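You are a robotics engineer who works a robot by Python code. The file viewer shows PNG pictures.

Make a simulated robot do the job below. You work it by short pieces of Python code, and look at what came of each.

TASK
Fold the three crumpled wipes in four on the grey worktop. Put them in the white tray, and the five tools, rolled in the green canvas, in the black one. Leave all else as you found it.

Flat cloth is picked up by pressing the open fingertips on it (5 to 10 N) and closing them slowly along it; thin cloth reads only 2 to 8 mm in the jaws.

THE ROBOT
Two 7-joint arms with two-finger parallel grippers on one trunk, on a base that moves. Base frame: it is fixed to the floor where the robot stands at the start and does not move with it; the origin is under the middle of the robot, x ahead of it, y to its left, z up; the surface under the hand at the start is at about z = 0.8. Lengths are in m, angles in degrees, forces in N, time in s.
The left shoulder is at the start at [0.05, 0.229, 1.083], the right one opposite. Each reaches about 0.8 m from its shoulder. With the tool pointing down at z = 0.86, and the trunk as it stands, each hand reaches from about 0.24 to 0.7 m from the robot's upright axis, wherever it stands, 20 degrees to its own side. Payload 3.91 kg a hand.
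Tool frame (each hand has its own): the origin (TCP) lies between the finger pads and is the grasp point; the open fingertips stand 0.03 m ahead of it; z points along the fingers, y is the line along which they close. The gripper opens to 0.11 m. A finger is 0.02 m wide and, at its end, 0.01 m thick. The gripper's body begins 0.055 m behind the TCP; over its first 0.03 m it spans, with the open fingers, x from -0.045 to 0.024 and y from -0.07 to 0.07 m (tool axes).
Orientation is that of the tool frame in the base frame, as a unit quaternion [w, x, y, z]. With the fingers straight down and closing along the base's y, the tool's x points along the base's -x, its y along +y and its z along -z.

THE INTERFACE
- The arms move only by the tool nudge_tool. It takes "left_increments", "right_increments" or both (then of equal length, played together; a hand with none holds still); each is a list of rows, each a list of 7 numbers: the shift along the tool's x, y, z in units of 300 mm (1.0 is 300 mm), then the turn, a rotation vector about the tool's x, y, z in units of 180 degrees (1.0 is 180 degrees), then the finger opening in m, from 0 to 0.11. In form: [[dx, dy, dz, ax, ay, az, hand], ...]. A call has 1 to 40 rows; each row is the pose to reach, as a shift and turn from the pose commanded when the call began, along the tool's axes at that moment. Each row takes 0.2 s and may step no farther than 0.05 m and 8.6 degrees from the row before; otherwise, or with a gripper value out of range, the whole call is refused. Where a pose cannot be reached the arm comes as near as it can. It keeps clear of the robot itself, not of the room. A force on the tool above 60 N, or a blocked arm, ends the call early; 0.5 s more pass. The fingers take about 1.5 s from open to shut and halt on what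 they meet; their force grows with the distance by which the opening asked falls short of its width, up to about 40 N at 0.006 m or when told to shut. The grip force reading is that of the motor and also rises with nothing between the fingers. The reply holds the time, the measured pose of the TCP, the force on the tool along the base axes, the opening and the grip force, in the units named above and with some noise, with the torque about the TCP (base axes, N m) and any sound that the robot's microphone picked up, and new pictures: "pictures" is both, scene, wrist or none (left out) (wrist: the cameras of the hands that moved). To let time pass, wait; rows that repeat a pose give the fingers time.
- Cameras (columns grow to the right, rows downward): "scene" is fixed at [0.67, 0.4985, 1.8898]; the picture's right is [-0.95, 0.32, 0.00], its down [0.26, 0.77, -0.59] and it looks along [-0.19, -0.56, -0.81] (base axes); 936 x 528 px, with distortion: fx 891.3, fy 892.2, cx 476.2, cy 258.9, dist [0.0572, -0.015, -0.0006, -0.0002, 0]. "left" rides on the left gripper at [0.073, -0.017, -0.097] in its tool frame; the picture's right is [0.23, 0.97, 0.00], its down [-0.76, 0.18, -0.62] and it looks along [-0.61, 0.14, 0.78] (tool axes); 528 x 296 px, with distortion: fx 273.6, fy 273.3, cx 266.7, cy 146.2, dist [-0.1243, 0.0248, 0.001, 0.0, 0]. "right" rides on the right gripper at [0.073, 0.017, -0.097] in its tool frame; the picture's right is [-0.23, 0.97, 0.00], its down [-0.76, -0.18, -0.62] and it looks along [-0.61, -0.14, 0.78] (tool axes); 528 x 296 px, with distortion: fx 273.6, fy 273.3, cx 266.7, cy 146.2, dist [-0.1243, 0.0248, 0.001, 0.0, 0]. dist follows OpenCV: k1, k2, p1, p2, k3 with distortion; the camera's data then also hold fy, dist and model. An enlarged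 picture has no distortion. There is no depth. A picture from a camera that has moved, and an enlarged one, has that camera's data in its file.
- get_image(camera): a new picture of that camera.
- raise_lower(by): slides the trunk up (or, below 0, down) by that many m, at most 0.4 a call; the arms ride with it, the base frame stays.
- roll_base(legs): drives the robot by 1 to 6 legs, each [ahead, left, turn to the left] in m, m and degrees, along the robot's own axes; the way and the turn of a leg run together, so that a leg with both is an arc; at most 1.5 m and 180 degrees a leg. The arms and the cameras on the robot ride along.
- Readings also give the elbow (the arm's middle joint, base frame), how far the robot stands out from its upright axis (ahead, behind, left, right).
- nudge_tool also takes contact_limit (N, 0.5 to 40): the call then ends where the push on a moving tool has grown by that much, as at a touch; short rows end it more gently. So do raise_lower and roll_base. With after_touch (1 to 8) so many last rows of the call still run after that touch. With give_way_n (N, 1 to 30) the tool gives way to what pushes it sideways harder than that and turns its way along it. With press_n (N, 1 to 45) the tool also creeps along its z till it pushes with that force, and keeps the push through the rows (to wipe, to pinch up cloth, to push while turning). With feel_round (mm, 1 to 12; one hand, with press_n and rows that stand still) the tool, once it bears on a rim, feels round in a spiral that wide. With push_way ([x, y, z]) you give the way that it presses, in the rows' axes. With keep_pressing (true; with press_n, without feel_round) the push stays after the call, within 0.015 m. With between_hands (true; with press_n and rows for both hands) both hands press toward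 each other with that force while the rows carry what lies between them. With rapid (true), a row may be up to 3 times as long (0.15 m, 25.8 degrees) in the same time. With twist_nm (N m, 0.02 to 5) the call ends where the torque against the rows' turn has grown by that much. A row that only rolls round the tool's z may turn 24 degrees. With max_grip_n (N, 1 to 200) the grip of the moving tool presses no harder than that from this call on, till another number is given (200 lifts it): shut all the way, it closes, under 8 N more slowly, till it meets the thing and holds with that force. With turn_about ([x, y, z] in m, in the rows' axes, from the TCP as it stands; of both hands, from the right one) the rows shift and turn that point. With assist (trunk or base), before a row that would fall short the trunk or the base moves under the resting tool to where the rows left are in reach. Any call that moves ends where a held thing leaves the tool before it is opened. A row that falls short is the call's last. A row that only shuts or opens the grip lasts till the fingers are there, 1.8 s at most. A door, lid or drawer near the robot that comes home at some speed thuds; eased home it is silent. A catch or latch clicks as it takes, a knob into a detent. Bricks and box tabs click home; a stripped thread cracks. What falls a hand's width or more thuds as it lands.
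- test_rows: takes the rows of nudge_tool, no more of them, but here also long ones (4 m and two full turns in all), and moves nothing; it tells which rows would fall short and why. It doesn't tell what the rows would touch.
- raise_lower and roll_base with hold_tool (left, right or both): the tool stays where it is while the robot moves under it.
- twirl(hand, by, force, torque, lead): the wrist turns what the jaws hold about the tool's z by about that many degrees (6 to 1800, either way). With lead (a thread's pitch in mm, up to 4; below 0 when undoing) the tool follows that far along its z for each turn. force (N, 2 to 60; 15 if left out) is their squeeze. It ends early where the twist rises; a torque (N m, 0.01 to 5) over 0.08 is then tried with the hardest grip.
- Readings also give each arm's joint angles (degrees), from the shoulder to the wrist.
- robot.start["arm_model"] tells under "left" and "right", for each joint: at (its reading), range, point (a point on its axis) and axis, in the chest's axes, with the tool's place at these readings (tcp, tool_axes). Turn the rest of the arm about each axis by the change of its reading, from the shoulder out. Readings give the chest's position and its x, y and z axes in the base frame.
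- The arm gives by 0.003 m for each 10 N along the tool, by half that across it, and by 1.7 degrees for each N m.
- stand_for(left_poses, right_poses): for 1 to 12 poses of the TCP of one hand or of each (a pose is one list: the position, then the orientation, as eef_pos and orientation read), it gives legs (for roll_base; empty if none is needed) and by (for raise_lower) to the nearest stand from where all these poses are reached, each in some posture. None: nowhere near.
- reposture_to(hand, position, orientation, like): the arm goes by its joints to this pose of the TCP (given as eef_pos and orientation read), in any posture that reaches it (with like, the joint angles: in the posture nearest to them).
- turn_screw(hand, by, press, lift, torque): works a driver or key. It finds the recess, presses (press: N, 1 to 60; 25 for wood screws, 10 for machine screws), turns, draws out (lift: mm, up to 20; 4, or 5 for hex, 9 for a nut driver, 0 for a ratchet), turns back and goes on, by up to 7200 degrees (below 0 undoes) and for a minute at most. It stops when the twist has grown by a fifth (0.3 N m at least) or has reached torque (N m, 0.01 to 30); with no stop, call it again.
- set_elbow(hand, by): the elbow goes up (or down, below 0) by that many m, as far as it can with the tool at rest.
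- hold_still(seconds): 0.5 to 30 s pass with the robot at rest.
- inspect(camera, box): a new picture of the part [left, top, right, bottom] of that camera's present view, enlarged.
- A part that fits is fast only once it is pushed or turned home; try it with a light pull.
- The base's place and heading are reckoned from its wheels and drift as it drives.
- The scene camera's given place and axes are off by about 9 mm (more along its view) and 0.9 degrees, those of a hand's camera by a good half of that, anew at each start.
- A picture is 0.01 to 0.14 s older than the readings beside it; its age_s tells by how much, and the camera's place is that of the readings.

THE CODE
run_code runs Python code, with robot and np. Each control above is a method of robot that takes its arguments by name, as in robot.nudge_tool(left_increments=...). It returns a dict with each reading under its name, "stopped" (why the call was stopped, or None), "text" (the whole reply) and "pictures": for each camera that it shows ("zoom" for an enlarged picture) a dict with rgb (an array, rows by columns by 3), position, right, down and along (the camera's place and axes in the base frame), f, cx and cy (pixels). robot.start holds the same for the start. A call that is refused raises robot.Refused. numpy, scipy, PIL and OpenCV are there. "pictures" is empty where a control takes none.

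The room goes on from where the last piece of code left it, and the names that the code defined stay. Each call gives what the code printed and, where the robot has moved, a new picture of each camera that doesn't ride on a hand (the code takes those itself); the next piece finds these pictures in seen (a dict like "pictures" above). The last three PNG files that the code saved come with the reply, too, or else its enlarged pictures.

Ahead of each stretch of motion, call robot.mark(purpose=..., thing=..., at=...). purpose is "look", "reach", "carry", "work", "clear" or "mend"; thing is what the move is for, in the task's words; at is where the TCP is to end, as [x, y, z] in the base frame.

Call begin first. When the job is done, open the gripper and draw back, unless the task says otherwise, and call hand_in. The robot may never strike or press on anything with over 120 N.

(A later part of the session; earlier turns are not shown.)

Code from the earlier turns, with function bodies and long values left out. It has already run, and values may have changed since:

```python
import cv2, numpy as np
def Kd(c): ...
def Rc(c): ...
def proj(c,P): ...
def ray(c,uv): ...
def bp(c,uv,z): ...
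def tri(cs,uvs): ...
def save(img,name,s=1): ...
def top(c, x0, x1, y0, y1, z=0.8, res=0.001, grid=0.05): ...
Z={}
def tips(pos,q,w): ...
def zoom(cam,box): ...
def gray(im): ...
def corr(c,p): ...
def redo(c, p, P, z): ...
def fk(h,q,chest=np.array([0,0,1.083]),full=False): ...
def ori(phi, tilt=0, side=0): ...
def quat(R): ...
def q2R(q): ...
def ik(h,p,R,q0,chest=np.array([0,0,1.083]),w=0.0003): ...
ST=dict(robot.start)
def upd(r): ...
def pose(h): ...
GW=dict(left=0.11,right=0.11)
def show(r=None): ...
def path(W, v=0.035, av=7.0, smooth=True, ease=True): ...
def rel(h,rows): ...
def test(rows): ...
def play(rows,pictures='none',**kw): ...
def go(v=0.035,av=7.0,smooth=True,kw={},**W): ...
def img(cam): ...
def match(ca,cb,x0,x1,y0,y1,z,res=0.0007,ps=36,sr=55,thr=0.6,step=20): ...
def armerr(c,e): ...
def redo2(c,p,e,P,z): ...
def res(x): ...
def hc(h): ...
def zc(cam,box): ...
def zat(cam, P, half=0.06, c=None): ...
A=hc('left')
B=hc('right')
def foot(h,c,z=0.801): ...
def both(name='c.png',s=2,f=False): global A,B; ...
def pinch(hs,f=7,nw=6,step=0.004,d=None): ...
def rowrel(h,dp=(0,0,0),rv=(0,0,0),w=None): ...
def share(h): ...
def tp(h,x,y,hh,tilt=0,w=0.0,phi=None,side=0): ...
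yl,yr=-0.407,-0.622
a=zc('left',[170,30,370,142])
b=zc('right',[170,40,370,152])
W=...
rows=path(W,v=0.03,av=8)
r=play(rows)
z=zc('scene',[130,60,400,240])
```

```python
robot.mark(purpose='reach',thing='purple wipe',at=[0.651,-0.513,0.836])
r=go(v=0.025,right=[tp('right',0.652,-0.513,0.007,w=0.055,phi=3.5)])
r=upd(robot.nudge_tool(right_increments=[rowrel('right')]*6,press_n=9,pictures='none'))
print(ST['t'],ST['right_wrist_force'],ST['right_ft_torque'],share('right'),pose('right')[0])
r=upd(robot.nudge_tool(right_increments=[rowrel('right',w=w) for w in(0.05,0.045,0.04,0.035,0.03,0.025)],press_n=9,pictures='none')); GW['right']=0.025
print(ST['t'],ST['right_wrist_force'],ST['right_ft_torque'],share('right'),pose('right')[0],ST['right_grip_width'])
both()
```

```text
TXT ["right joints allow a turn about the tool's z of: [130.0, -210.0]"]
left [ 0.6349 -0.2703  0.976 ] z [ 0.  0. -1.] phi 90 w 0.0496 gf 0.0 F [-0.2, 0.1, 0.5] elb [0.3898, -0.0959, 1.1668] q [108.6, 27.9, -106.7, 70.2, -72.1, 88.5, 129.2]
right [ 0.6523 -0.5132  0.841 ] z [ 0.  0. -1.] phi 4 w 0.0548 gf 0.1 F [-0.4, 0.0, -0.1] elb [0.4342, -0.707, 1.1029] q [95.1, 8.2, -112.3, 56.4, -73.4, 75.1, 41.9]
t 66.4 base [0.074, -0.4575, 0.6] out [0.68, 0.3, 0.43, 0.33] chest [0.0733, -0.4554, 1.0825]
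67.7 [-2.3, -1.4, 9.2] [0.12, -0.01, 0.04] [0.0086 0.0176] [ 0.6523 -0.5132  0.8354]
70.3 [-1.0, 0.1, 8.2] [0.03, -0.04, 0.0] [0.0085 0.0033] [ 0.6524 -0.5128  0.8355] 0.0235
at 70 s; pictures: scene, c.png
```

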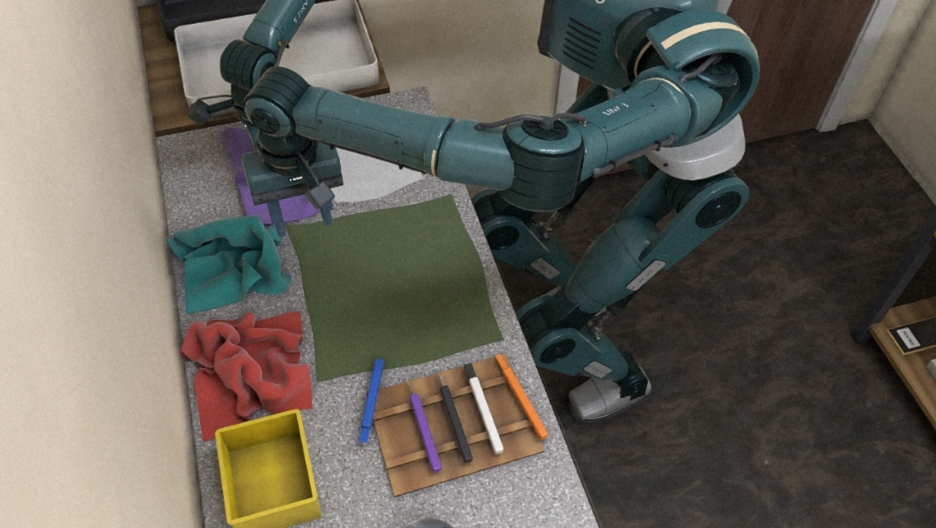

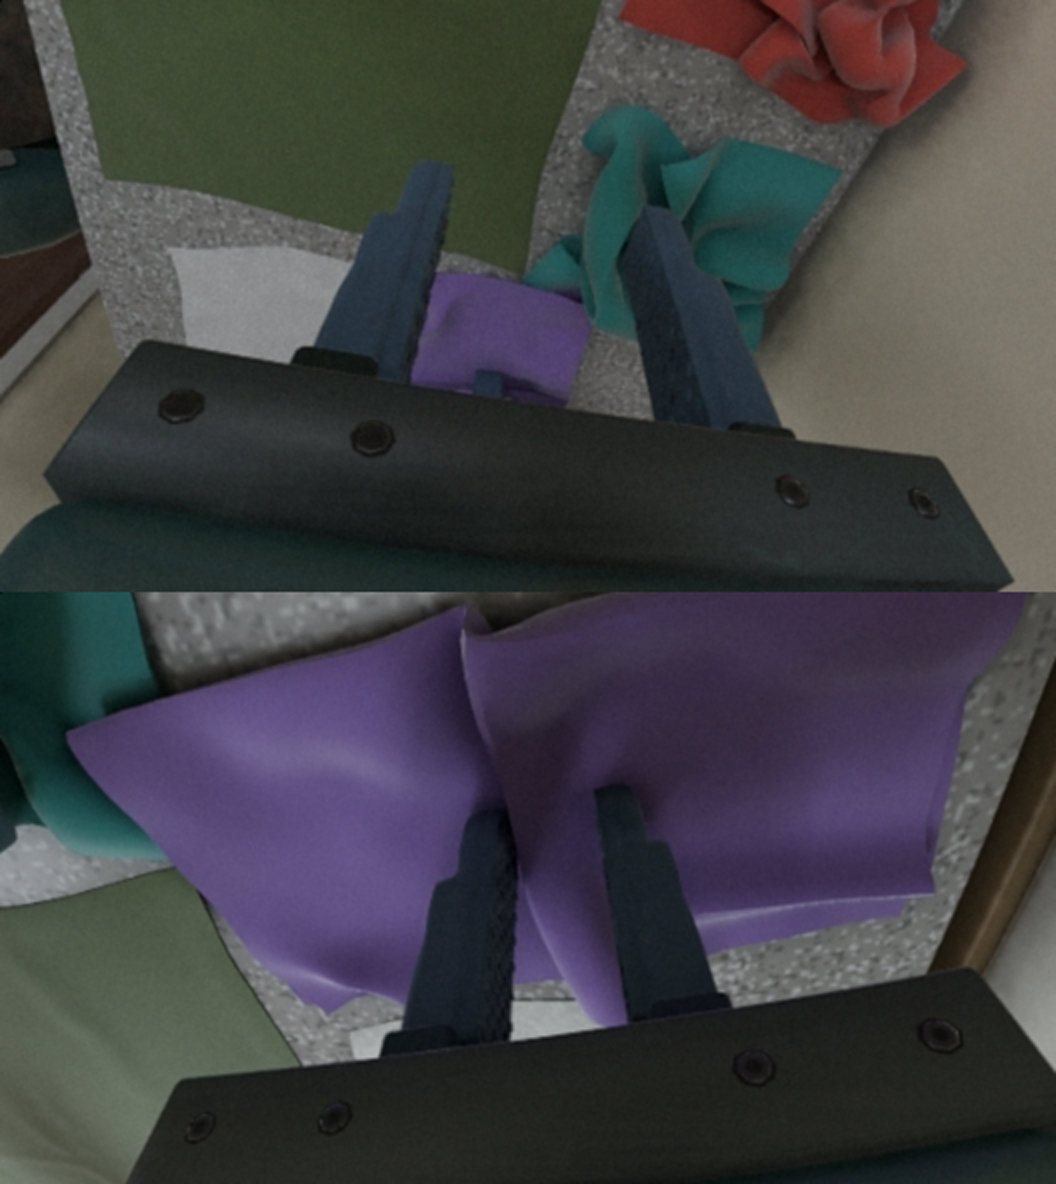

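```python
r=upd(robot.nudge_tool(right_increments=[rowrel('right',w=w) for w in(0.018,0.012,0.0,0.0)],press_n=7,pictures='none')); GW['right']=0.0
show(r)
if ST['right_grip_width']>0.003:
    robot.mark(purpose='work',thing='purple wipe',at=[0.65,-0.50,0.945])
    r=go(v=0.016,right=[tp('right',0.652,-0.513,0.06,phi=3.5),tp('right',0.65,-0.50,0.112,phi=3.5)])
both()
z=zc('scene',[130,60,400,240]); save(z['rgb'],'e.png')
```

```text
TXT ["right joints allow a turn about the tool's z of: [130.0, -210.0]"]
left [ 0.6338 -0.2693  0.976 ] z [ 0.  0. -1.] phi 90 w 0.0496 gf 0.0 F [-0.1, 0.0, 0.6] elb [0.3898, -0.0949, 1.167] q [108.6, 28.1, -106.7, 70.4, -72.1, 88.5, 129.2]
right [ 0.6527 -0.5131  0.8355] z [ 0.01  0.   -1.  ] phi 3 w 0.0046 gf 8.7 F [-0.9, -0.1, 6.9] elb [0.4339, -0.7071, 1.099] q [94.5, 8.2, -112.4, 56.2, -73.9, 74.3, 42.0]
t 76.5 base [0.074, -0.4575, 0.6] out [0.68, 0.3, 0.43, 0.33] chest [0.0727, -0.4553, 1.0824]
TXT ["right joints allow a turn about the tool's z of: [140.0, -210.0]"]
left [ 0.6346 -0.2696  0.976 ] z [ 0.  0. -1.] phi 90 w 0.0496 gf 0.0 F [0.2, 0.2, 0.5] elb [0.3898, -0.0949, 1.167] q [108.7, 28.1, -106.7, 70.4, -72.1, 88.5, 129.2]
right [ 0.6499 -0.5002  0.9418] z [-0.01 -0.   -1.  ] phi 4 w 0.0043 gf 8.1 F [-0.5, 0.3, -0.3] elb [0.4281, -0.6999, 1.1501] q [103.8, 6.9, -107.7, 55.0, -69.6, 85.5, 42.0]
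t 78.7 base [0.074, -0.4575, 0.6] out [0.68, 0.3, 0.43, 0.32] chest [0.0732, -0.4555, 1.0824]
at 79 s; pictures: scene, c.png, e.png
```

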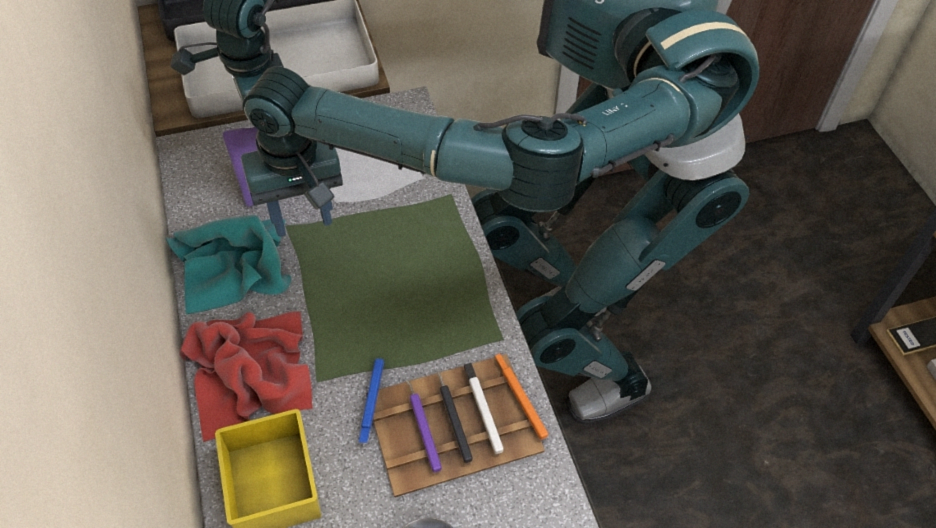

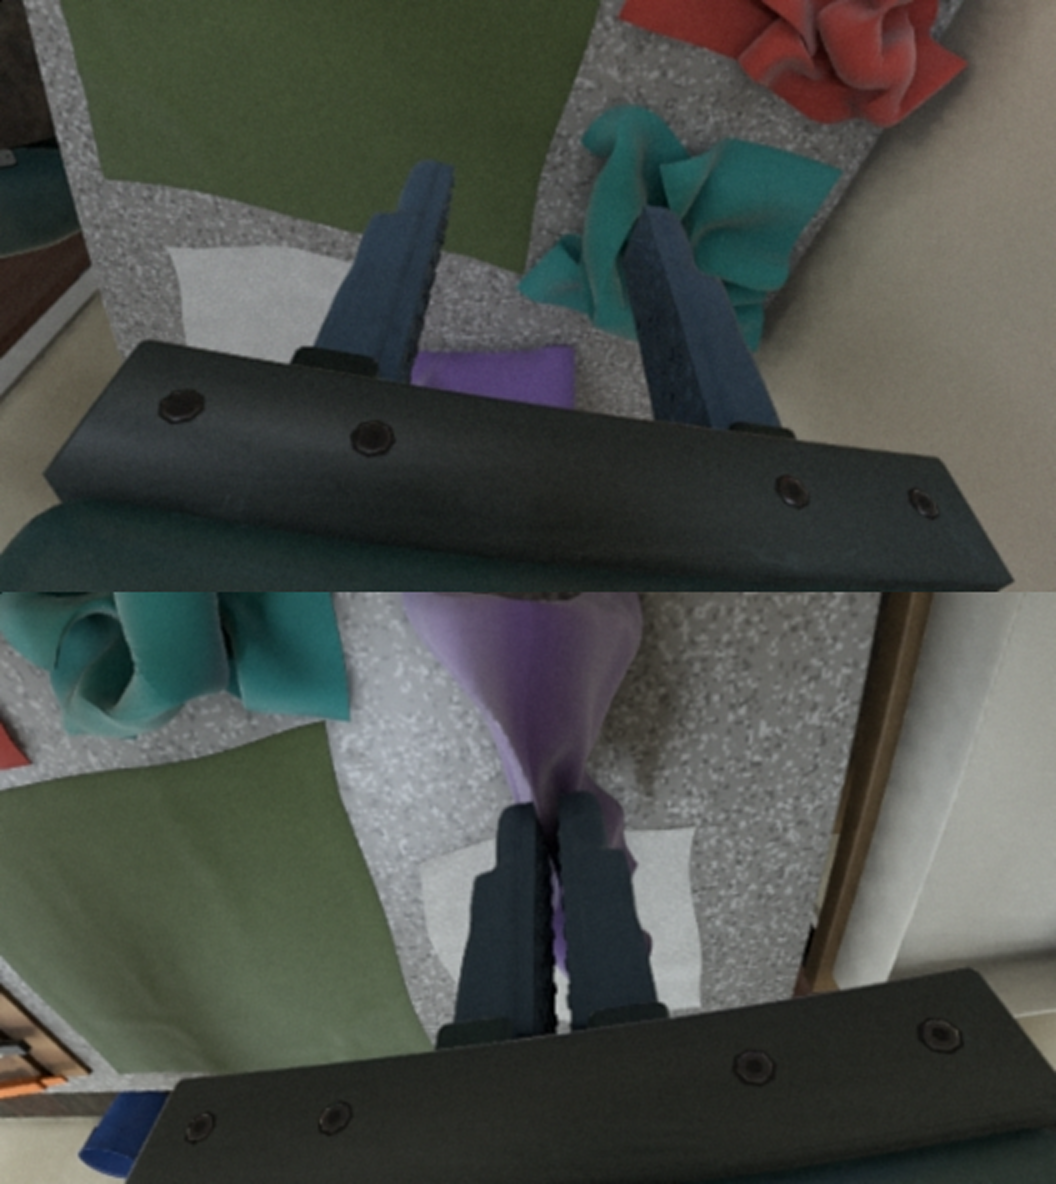

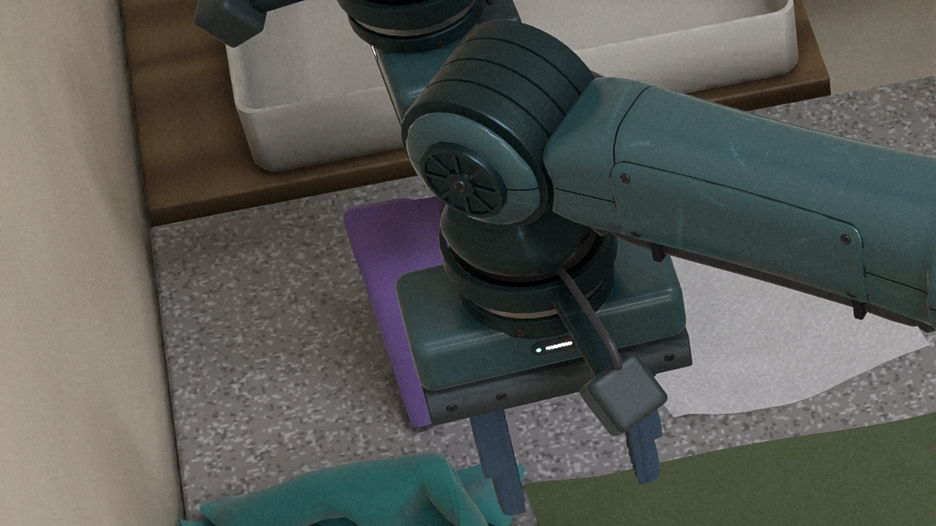

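```python
robot.mark(purpose='work',thing='purple wipe',at=[0.655,-0.615,0.84])
W=dict(right=[tp('right',0.650,-0.508,0.097,phi=2),tp('right',0.651,-0.545,0.078,phi=0,side=6),tp('right',0.652,-0.582,0.043,phi=0,side=16),tp('right',0.653,-0.607,0.012,phi=0,side=27)])
rows=path(W,v=0.011,av=5); print(test(rows)); r=play(rows); show(r)
both()
z=zc('scene',[130,60,400,240]); save(z['rgb'],'e.png')
```

```text
every row is in reach
TXT ["right joints allow a turn about the tool's z of: [170.0, -200.0]"]
left [ 0.6347 -0.2696  0.9759] z [ 0.  0. -1.] phi 90 w 0.0496 gf 0.0 F [0.1, 0.0, 0.6] elb [0.3898, -0.0949, 1.167] q [108.6, 28.1, -106.7, 70.4, -72.1, 88.5, 129.2]
right [ 0.6537 -0.62    0.8422] z [-0.    0.46 -0.89] phi 0 w 0.0043 gf 8.5 F [-0.5, 0.1, 0.3] elb [0.3918, -0.8429, 1.067] q [87.5, 34.8, -99.6, 65.8, -62.2, 66.3, 23.6]
t 82.6 base [0.074, -0.4575, 0.6] out [0.68, 0.3, 0.43, 0.45] chest [0.0733, -0.4556, 1.0824]
at 83 s; pictures: scene, c.png, e.png
```

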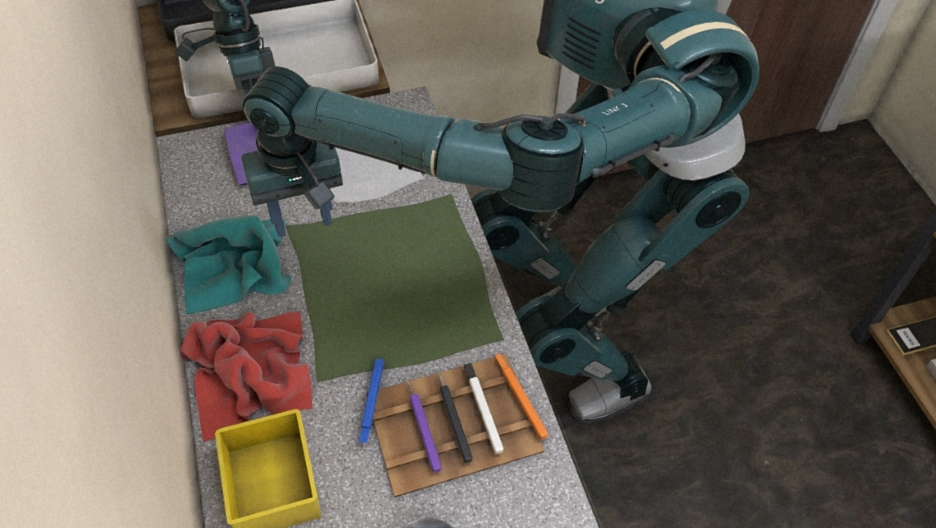

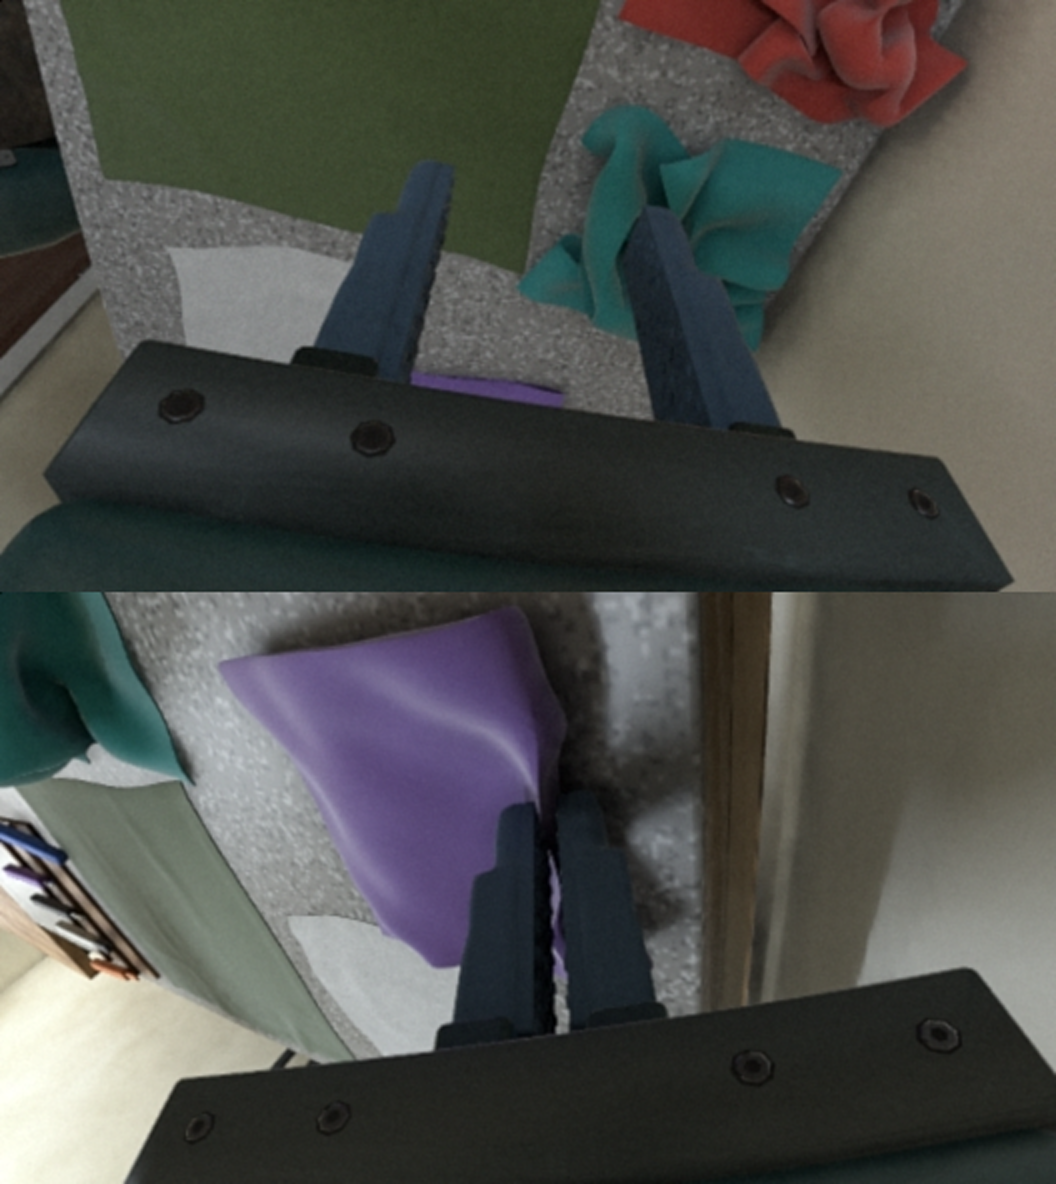

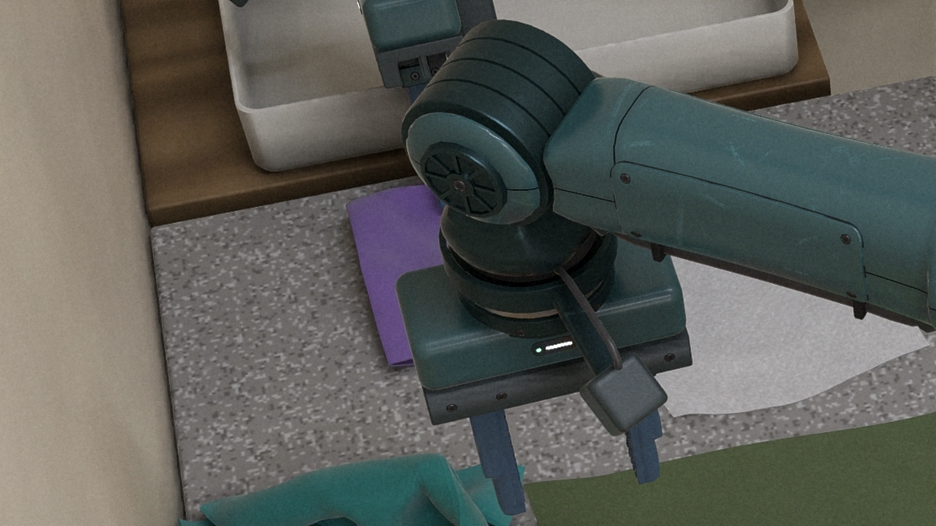

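```python
robot.mark(purpose='clear',thing='purple wipe',at=[0.653,-0.607,0.875])
rows=dict(right=[tp('right',0.653,y,h,phi=0,side=s,w=w) for y,h,s,w in[(-0.610,0.011,27,0.012),(-0.614,0.014,27,0.022),(-0.618,0.018,26,0.034),(-0.618,0.024,23,0.042),(-0.616,0.032,17,0.042),(-0.613,0.040,10,0.042),(-0.610,0.046,4,0.042),(-0.608,0.048,0,0.042)]])
r=play(rows); show(r)
both()
z=zc('scene',[190,90,330,200]); save(z['rgb'],'e.png')
save(top(B,0.55,0.78,-0.68,-0.45,0.81,0.0004),'t.png')
```

```text
TXT ["right joints allow a turn about the tool's z of: [140.0, -210.0]"]
left [ 0.6347 -0.2697  0.9759] z [ 0.  0. -1.] phi 90 w 0.0496 gf 0.1 F [0.0, 0.0, 0.2] elb [0.3901, -0.095, 1.1681] q [108.6, 28.1, -106.7, 70.4, -72.1, 88.5, 129.2]
right [ 0.6526 -0.6077  0.8823] z [-0. -0. -1.] phi 0 w 0.0418 gf 0.0 F [-0.4, -0.2, 0.0] elb [0.4158, -0.784, 1.128] q [100.3, 22.6, -111.6, 65.9, -73.8, 78.3, 40.3]
t 84.7 base [0.0741, -0.4575, 0.6] out [0.68, 0.3, 0.43, 0.4] chest [0.0733, -0.4556, 1.0829]
at 85 s; pictures: scene, c.png, e.png, t.png
```

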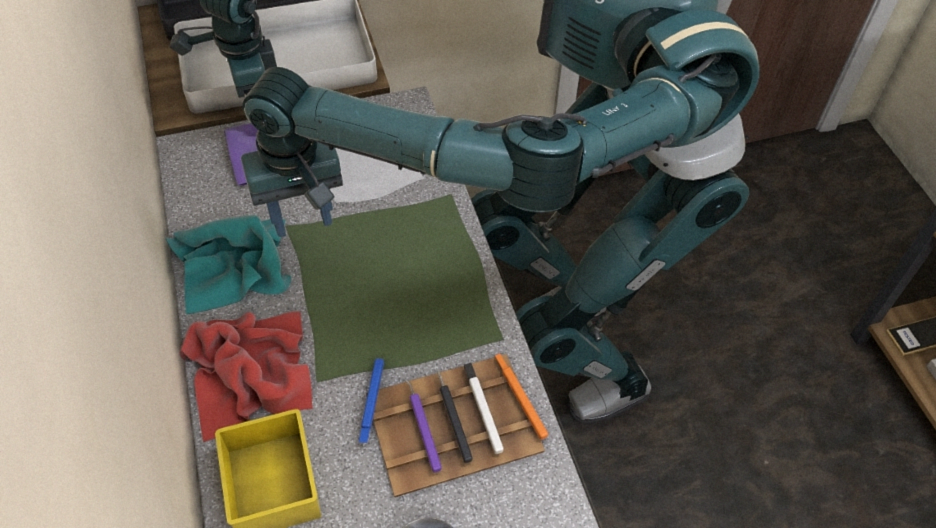

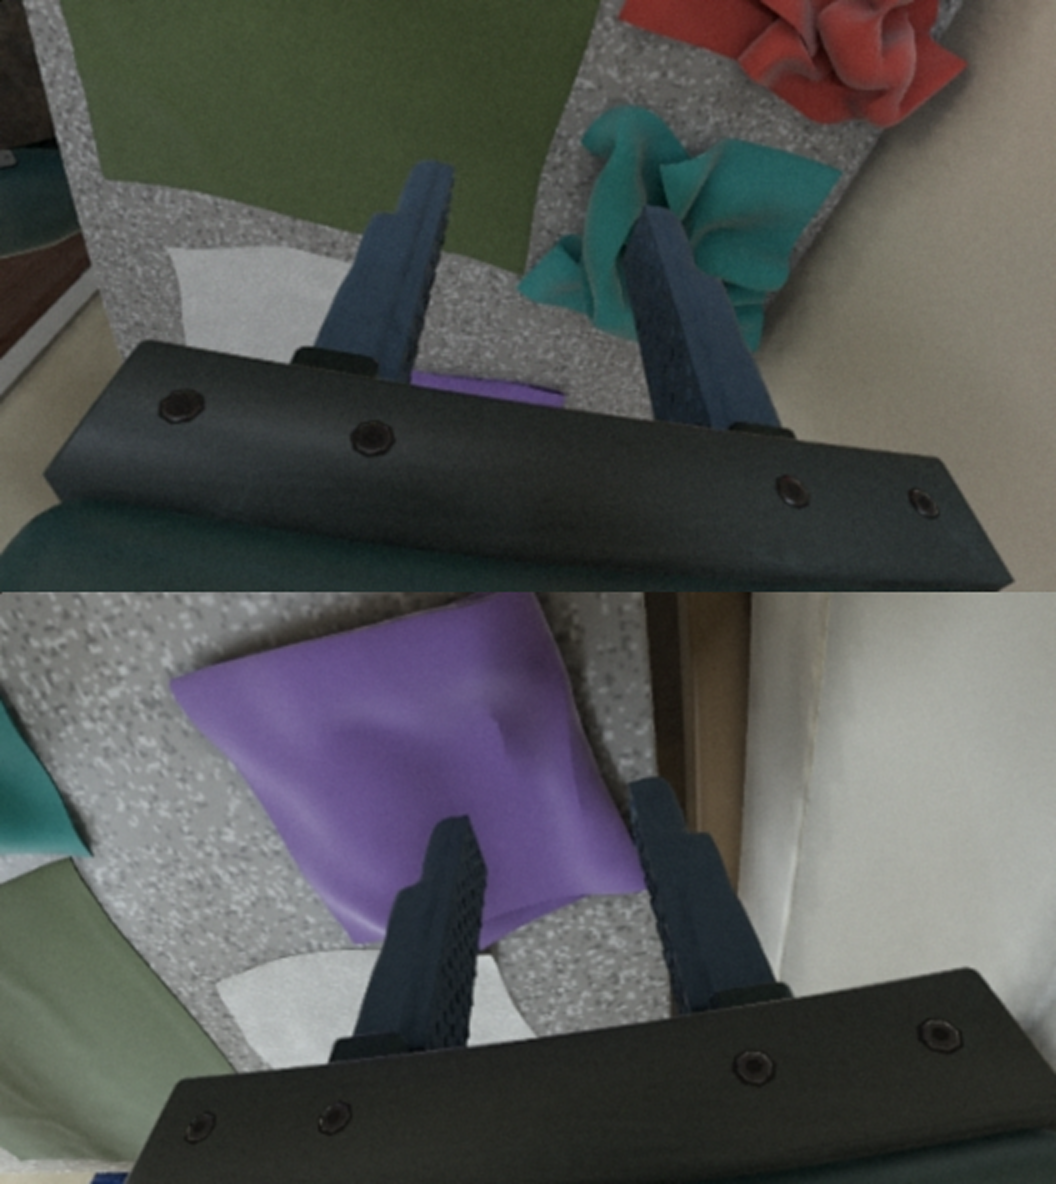

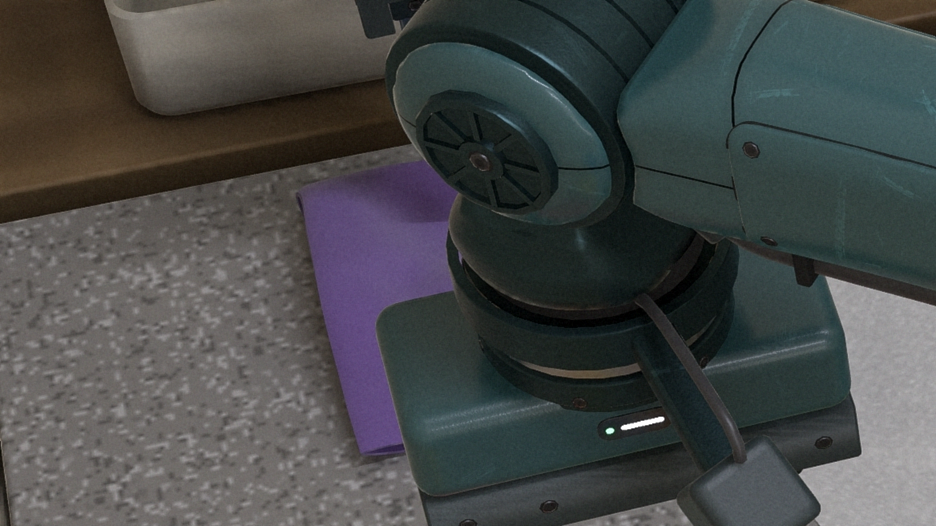

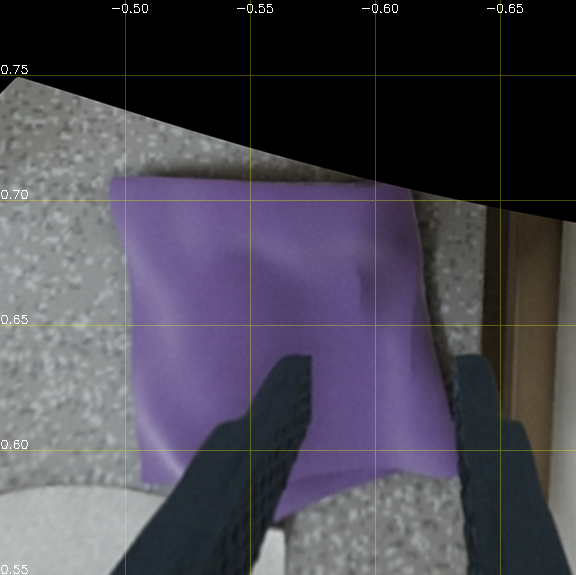

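```python
b=zc('right',[160,120,320,210]); save(np.clip(b['rgb']*1.3,0,255).astype(np.uint8),'c.png',2)
z=zc('scene',[130,0,400,140]); save(z['rgb'],'e.png')
save(cv2.addWeighted(z['rgb'],0.5,Z['tr1']['rgb'],0.5,0),'d.png')
```

```text
at 85 s; pictures: c.png, e.png, d.png
```

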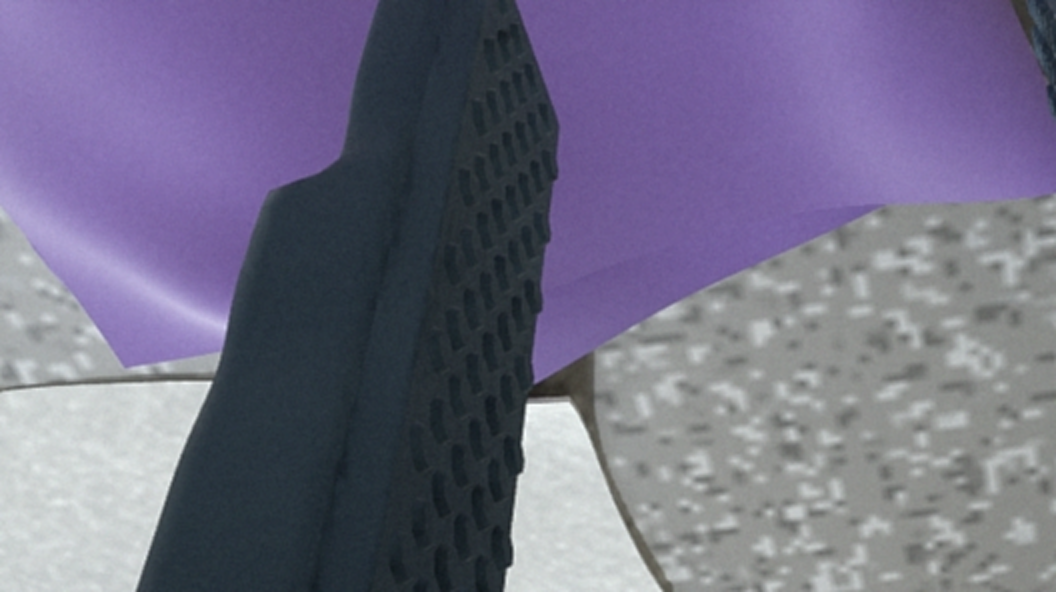

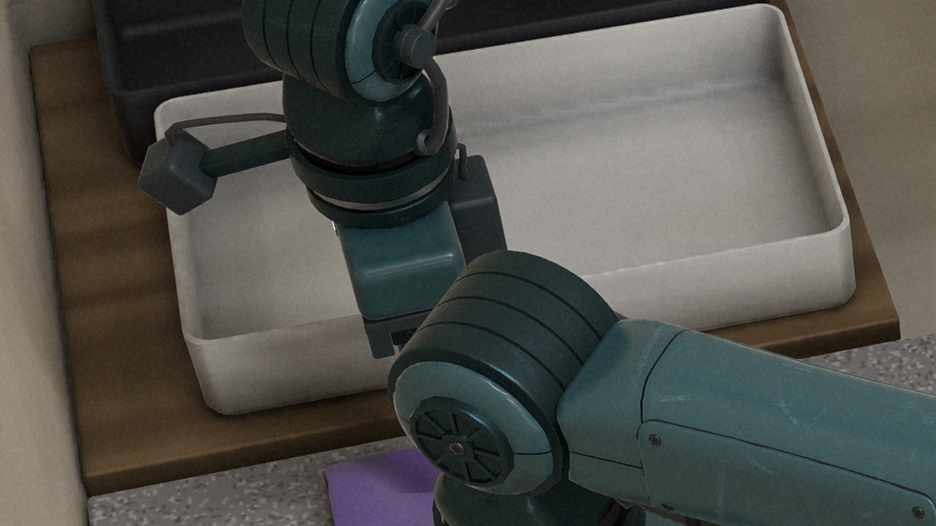

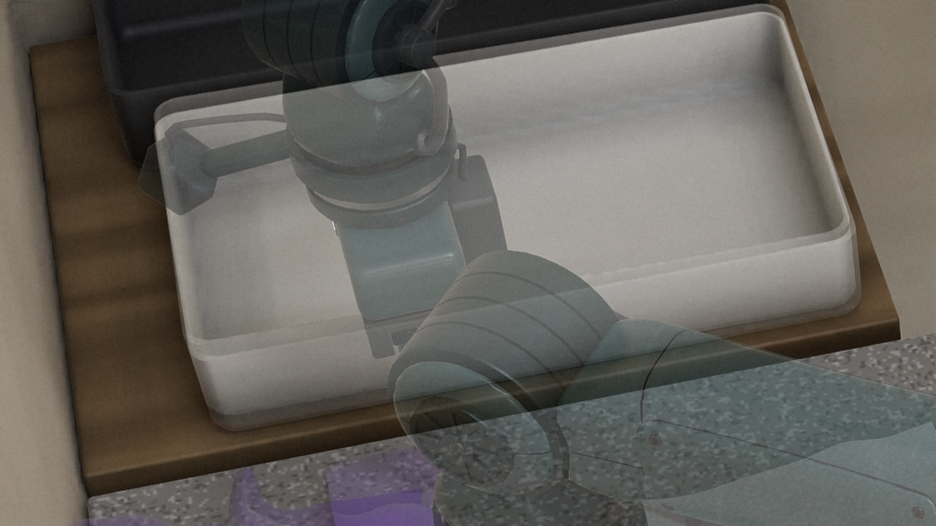

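```python
robot.mark(purpose='clear',thing='purple wipe',at=[0.51,-0.25,0.96])
r=go(v=0.035,left=[tp('left',0.51,-0.25,0.135,w=0.05)])
z=zc('scene',[200,95,350,205]); save(z['rgb'],'e.png')
save(top(z,0.53,0.76,-0.68,-0.45,0.805,0.0004),'t.png')
A=hc('left'); save(A['rgb'],'c.png',2)
```

```text
TXT ["left joints allow a turn about the tool's z of: [320.0, -40.0]"]
left [ 0.5101 -0.2499  0.9608] z [ 0.01  0.   -1.  ] phi 90 w 0.0496 gf 0.0 F [0.2, 0.2, 0.3] elb [0.3271, -0.012, 1.1741] q [115.5, 46.7, -109.6, 107.2, -74.0, 84.4, 146.4]
right [ 0.6527 -0.6078  0.8823] z [-0. -0. -1.] phi 0 w 0.0418 gf 0.0 F [-0.5, -0.2, 0.1] elb [0.4158, -0.784, 1.128] q [100.4, 22.7, -111.5, 66.0, -73.8, 78.3, 40.3]
t 86.1 base [0.0741, -0.4575, 0.6] out [0.68, 0.3, 0.51, 0.4] chest [0.0733, -0.4555, 1.0823]
at 86 s; pictures: scene, e.png, t.png, c.png
```

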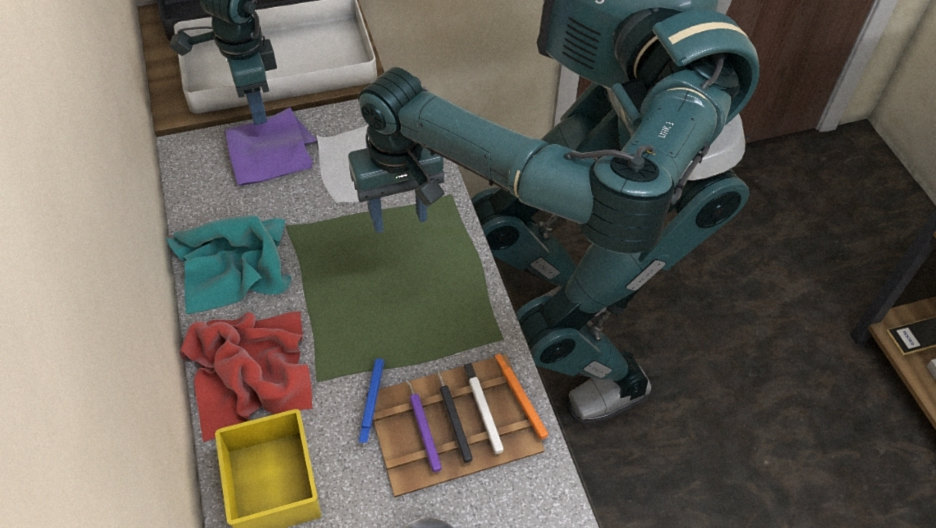

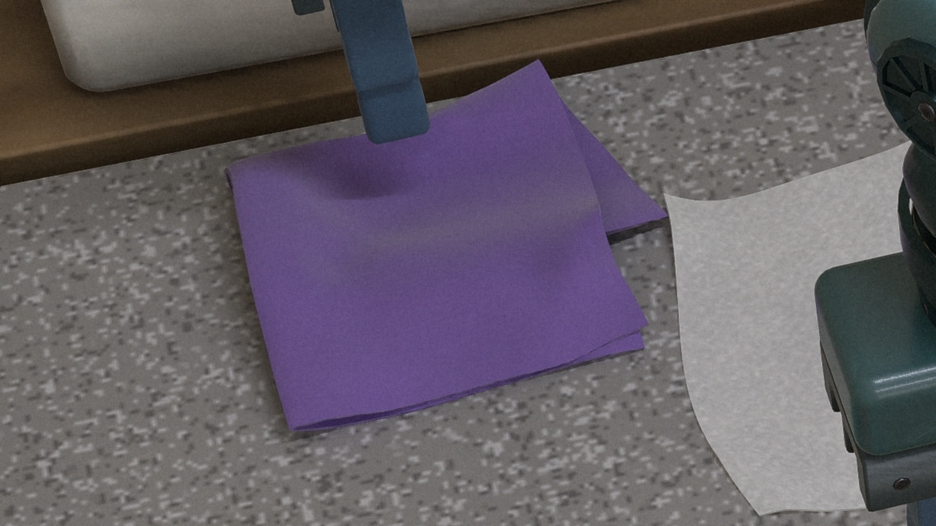

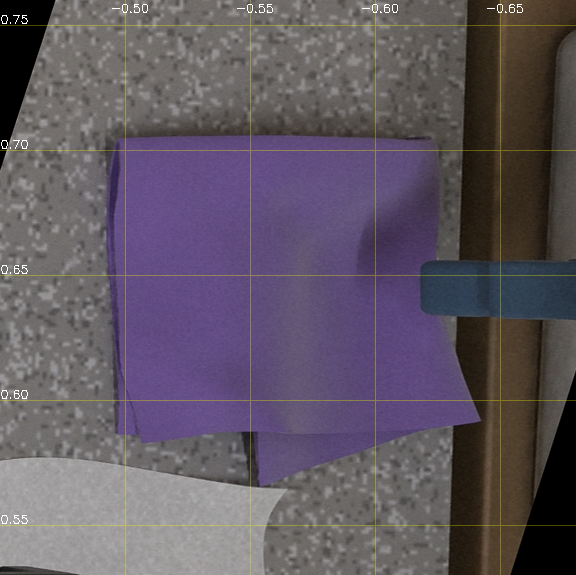

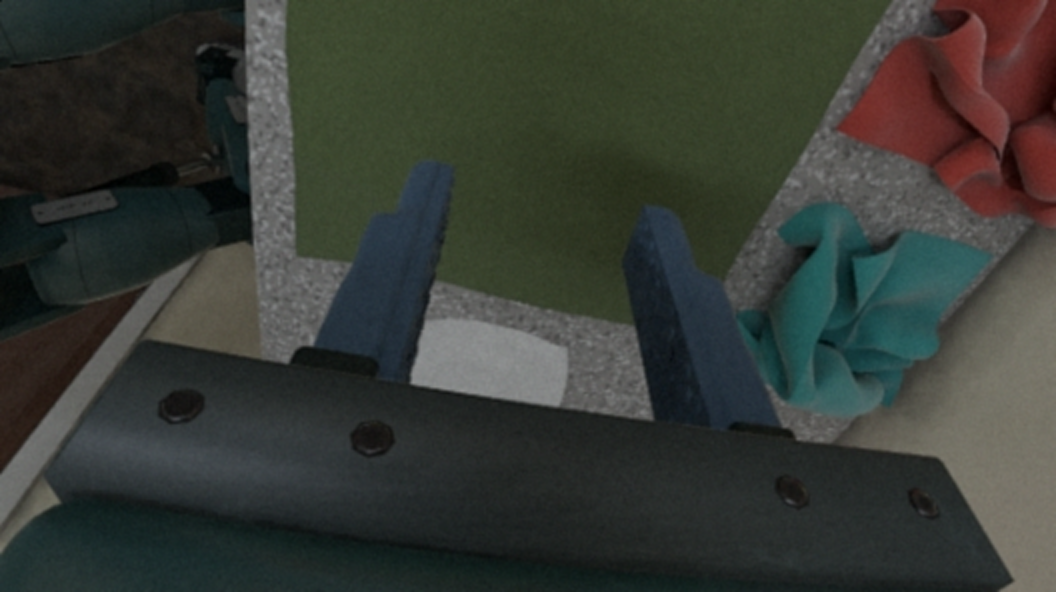

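```python
robot.mark(purpose='mend',thing='purple wipe',at=[0.648,-0.613,0.836])
r=go(v=0.02,right=[tp('right',0.648,-0.611,0.012,w=0.038,phi=6,side=5)])
r=upd(robot.nudge_tool(right_increments=[rowrel('right')]*6+[rowrel('right',w=w) for w in(0.033,0.028,0.023,0.018)],press_n=6,pictures='none')); GW['right']=0.018
print(ST['t'],ST['right_wrist_force'],ST['right_ft_torque'],share('right'),pose('right')[0],ST['right_grip_width'])
b=zc('right',[170,20,390,144]); save(np.clip(b['rgb']*1.3,0,255).astype(np.uint8),'c.png',1.8)
z=zc('scene',[200,85,350,195]); save(z['rgb'],'e.png')
```

```text
TXT ["right joints allow a turn about the tool's z of: [140.0, -200.0]"]
left [ 0.5102 -0.2501  0.9609] z [ 0.  0. -1.] phi 90 w 0.0496 gf 0.0 F [0.2, 0.1, 0.5] elb [0.3271, -0.012, 1.1741] q [115.4, 46.6, -109.6, 107.0, -73.9, 84.5, 146.3]
right [ 0.6478 -0.6147  0.8461] z [ 0.    0.09 -1.  ] phi 6 w 0.0377 gf 0.0 F [-0.5, 0.1, 0.2] elb [0.4111, -0.8029, 1.1049] q [96.0, 26.5, -110.3, 68.3, -74.3, 72.5, 32.7]
t 87.3 base [0.074, -0.4575, 0.6] out [0.68, 0.3, 0.51, 0.42] chest [0.0732, -0.4556, 1.0824]
90.7 [-0.2, 1.3, 5.5] [0.1, -0.03, -0.02] [0.0065 0.0111] [ 0.6484 -0.6116  0.8363] 0.0171
at 91 s; pictures: scene, c.png, e.png
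```

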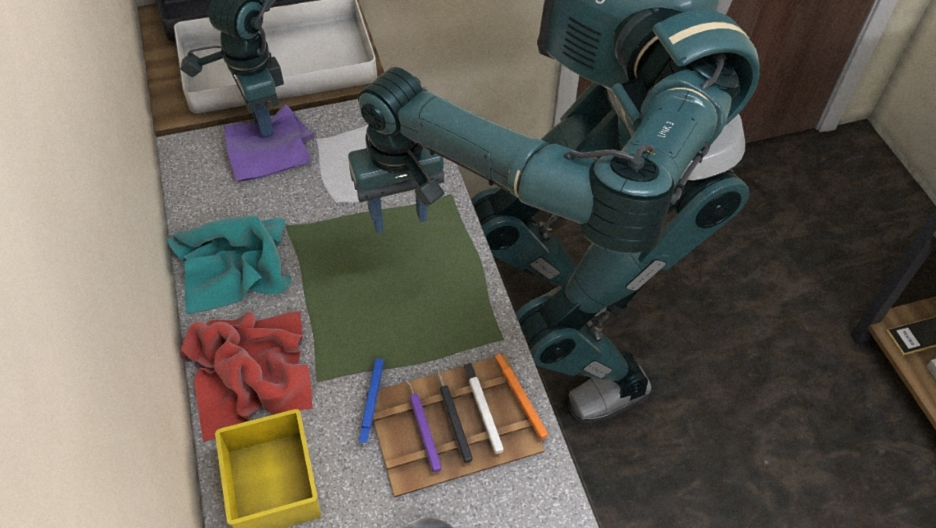

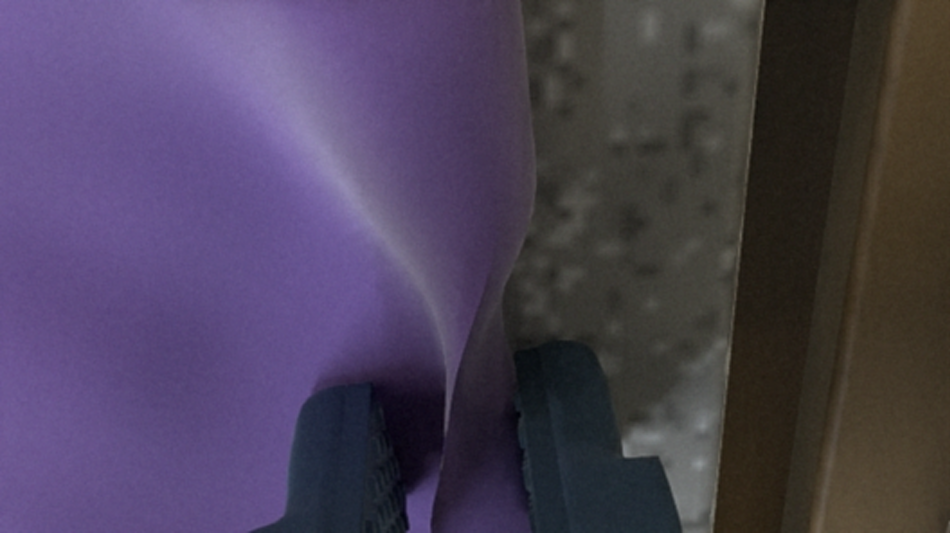

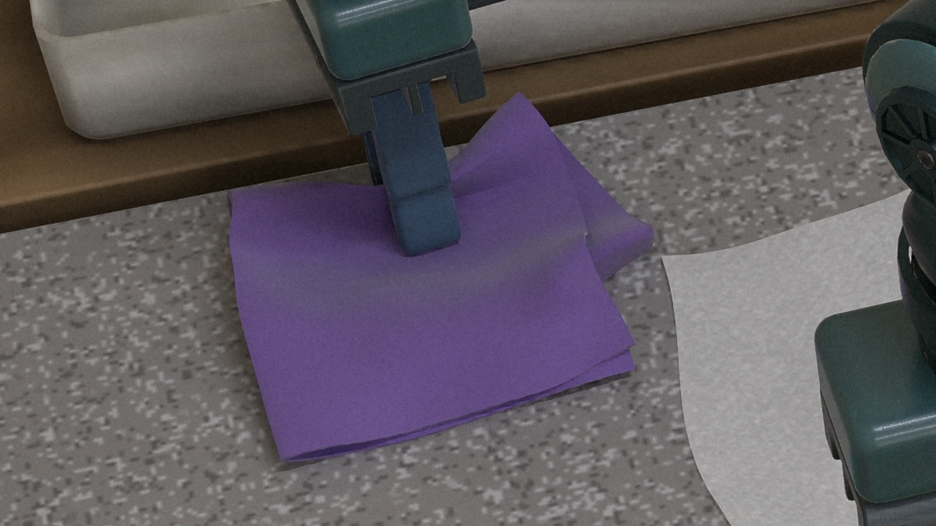

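```python
r=upd(robot.nudge_tool(right_increments=[rowrel('right',w=w) for w in(0.011,0.0)],press_n=5,pictures='none')); GW['right']=0.0
show(r)
if ST['right_grip_width']>0.002:
    r=go(v=0.02,right=[tp('right',0.649,-0.585,0.07,phi=3,side=2),tp('right',0.652,-0.52,0.135,phi=0),tp('right',0.655,-0.48,0.145,phi=0)])
both()
z=zc('scene',[190,70,390,215]); save(z['rgb'],'e.png')
```

```text
TXT ["right joints allow a turn about the tool's z of: [140.0, -200.0]"]
left [ 0.5096 -0.25    0.9613] z [ 0.  0. -1.] phi 90 w 0.0496 gf 0.1 F [0.3, -0.1, 0.5] elb [0.3271, -0.012, 1.1741] q [115.5, 46.6, -109.6, 107.1, -73.8, 84.5, 146.3]
right [ 0.6488 -0.613   0.8366] z [ 0.01  0.09 -1.  ] phi 6 w 0.0035 gf 40.1 F [-0.3, -0.7, 5.3] elb [0.412, -0.802, 1.0999] q [94.9, 26.3, -110.3, 68.0, -74.9, 71.2, 32.9]
t 92.2 base [0.074, -0.4575, 0.6] out [0.68, 0.3, 0.51, 0.42] chest [0.0729, -0.4554, 1.0824]
TXT ["right joints allow a turn about the tool's z of: [130.0, -210.0]"]
left [ 0.51  -0.25   0.961] z [ 0.  0. -1.] phi 90 w 0.0496 gf 0.1 F [0.3, 0.2, 0.4] elb [0.3271, -0.012, 1.1741] q [115.5, 46.6, -109.6, 107.1, -73.8, 84.5, 146.3]
right [ 0.6546 -0.4789  0.9759] z [-0.01 -0.01 -1.  ] phi 0 w 0.0032 gf 39.2 F [-0.4, 0.0, 0.0] elb [0.426, -0.672, 1.1592] q [105.1, 1.7, -105.1, 46.9, -69.1, 90.6, 43.5]
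t 95.0 base [0.0741, -0.4575, 0.6] out [0.68, 0.3, 0.51, 0.3] chest [0.0733, -0.4554, 1.0823]
at 96 s; pictures: scene, c.png, e.png
```

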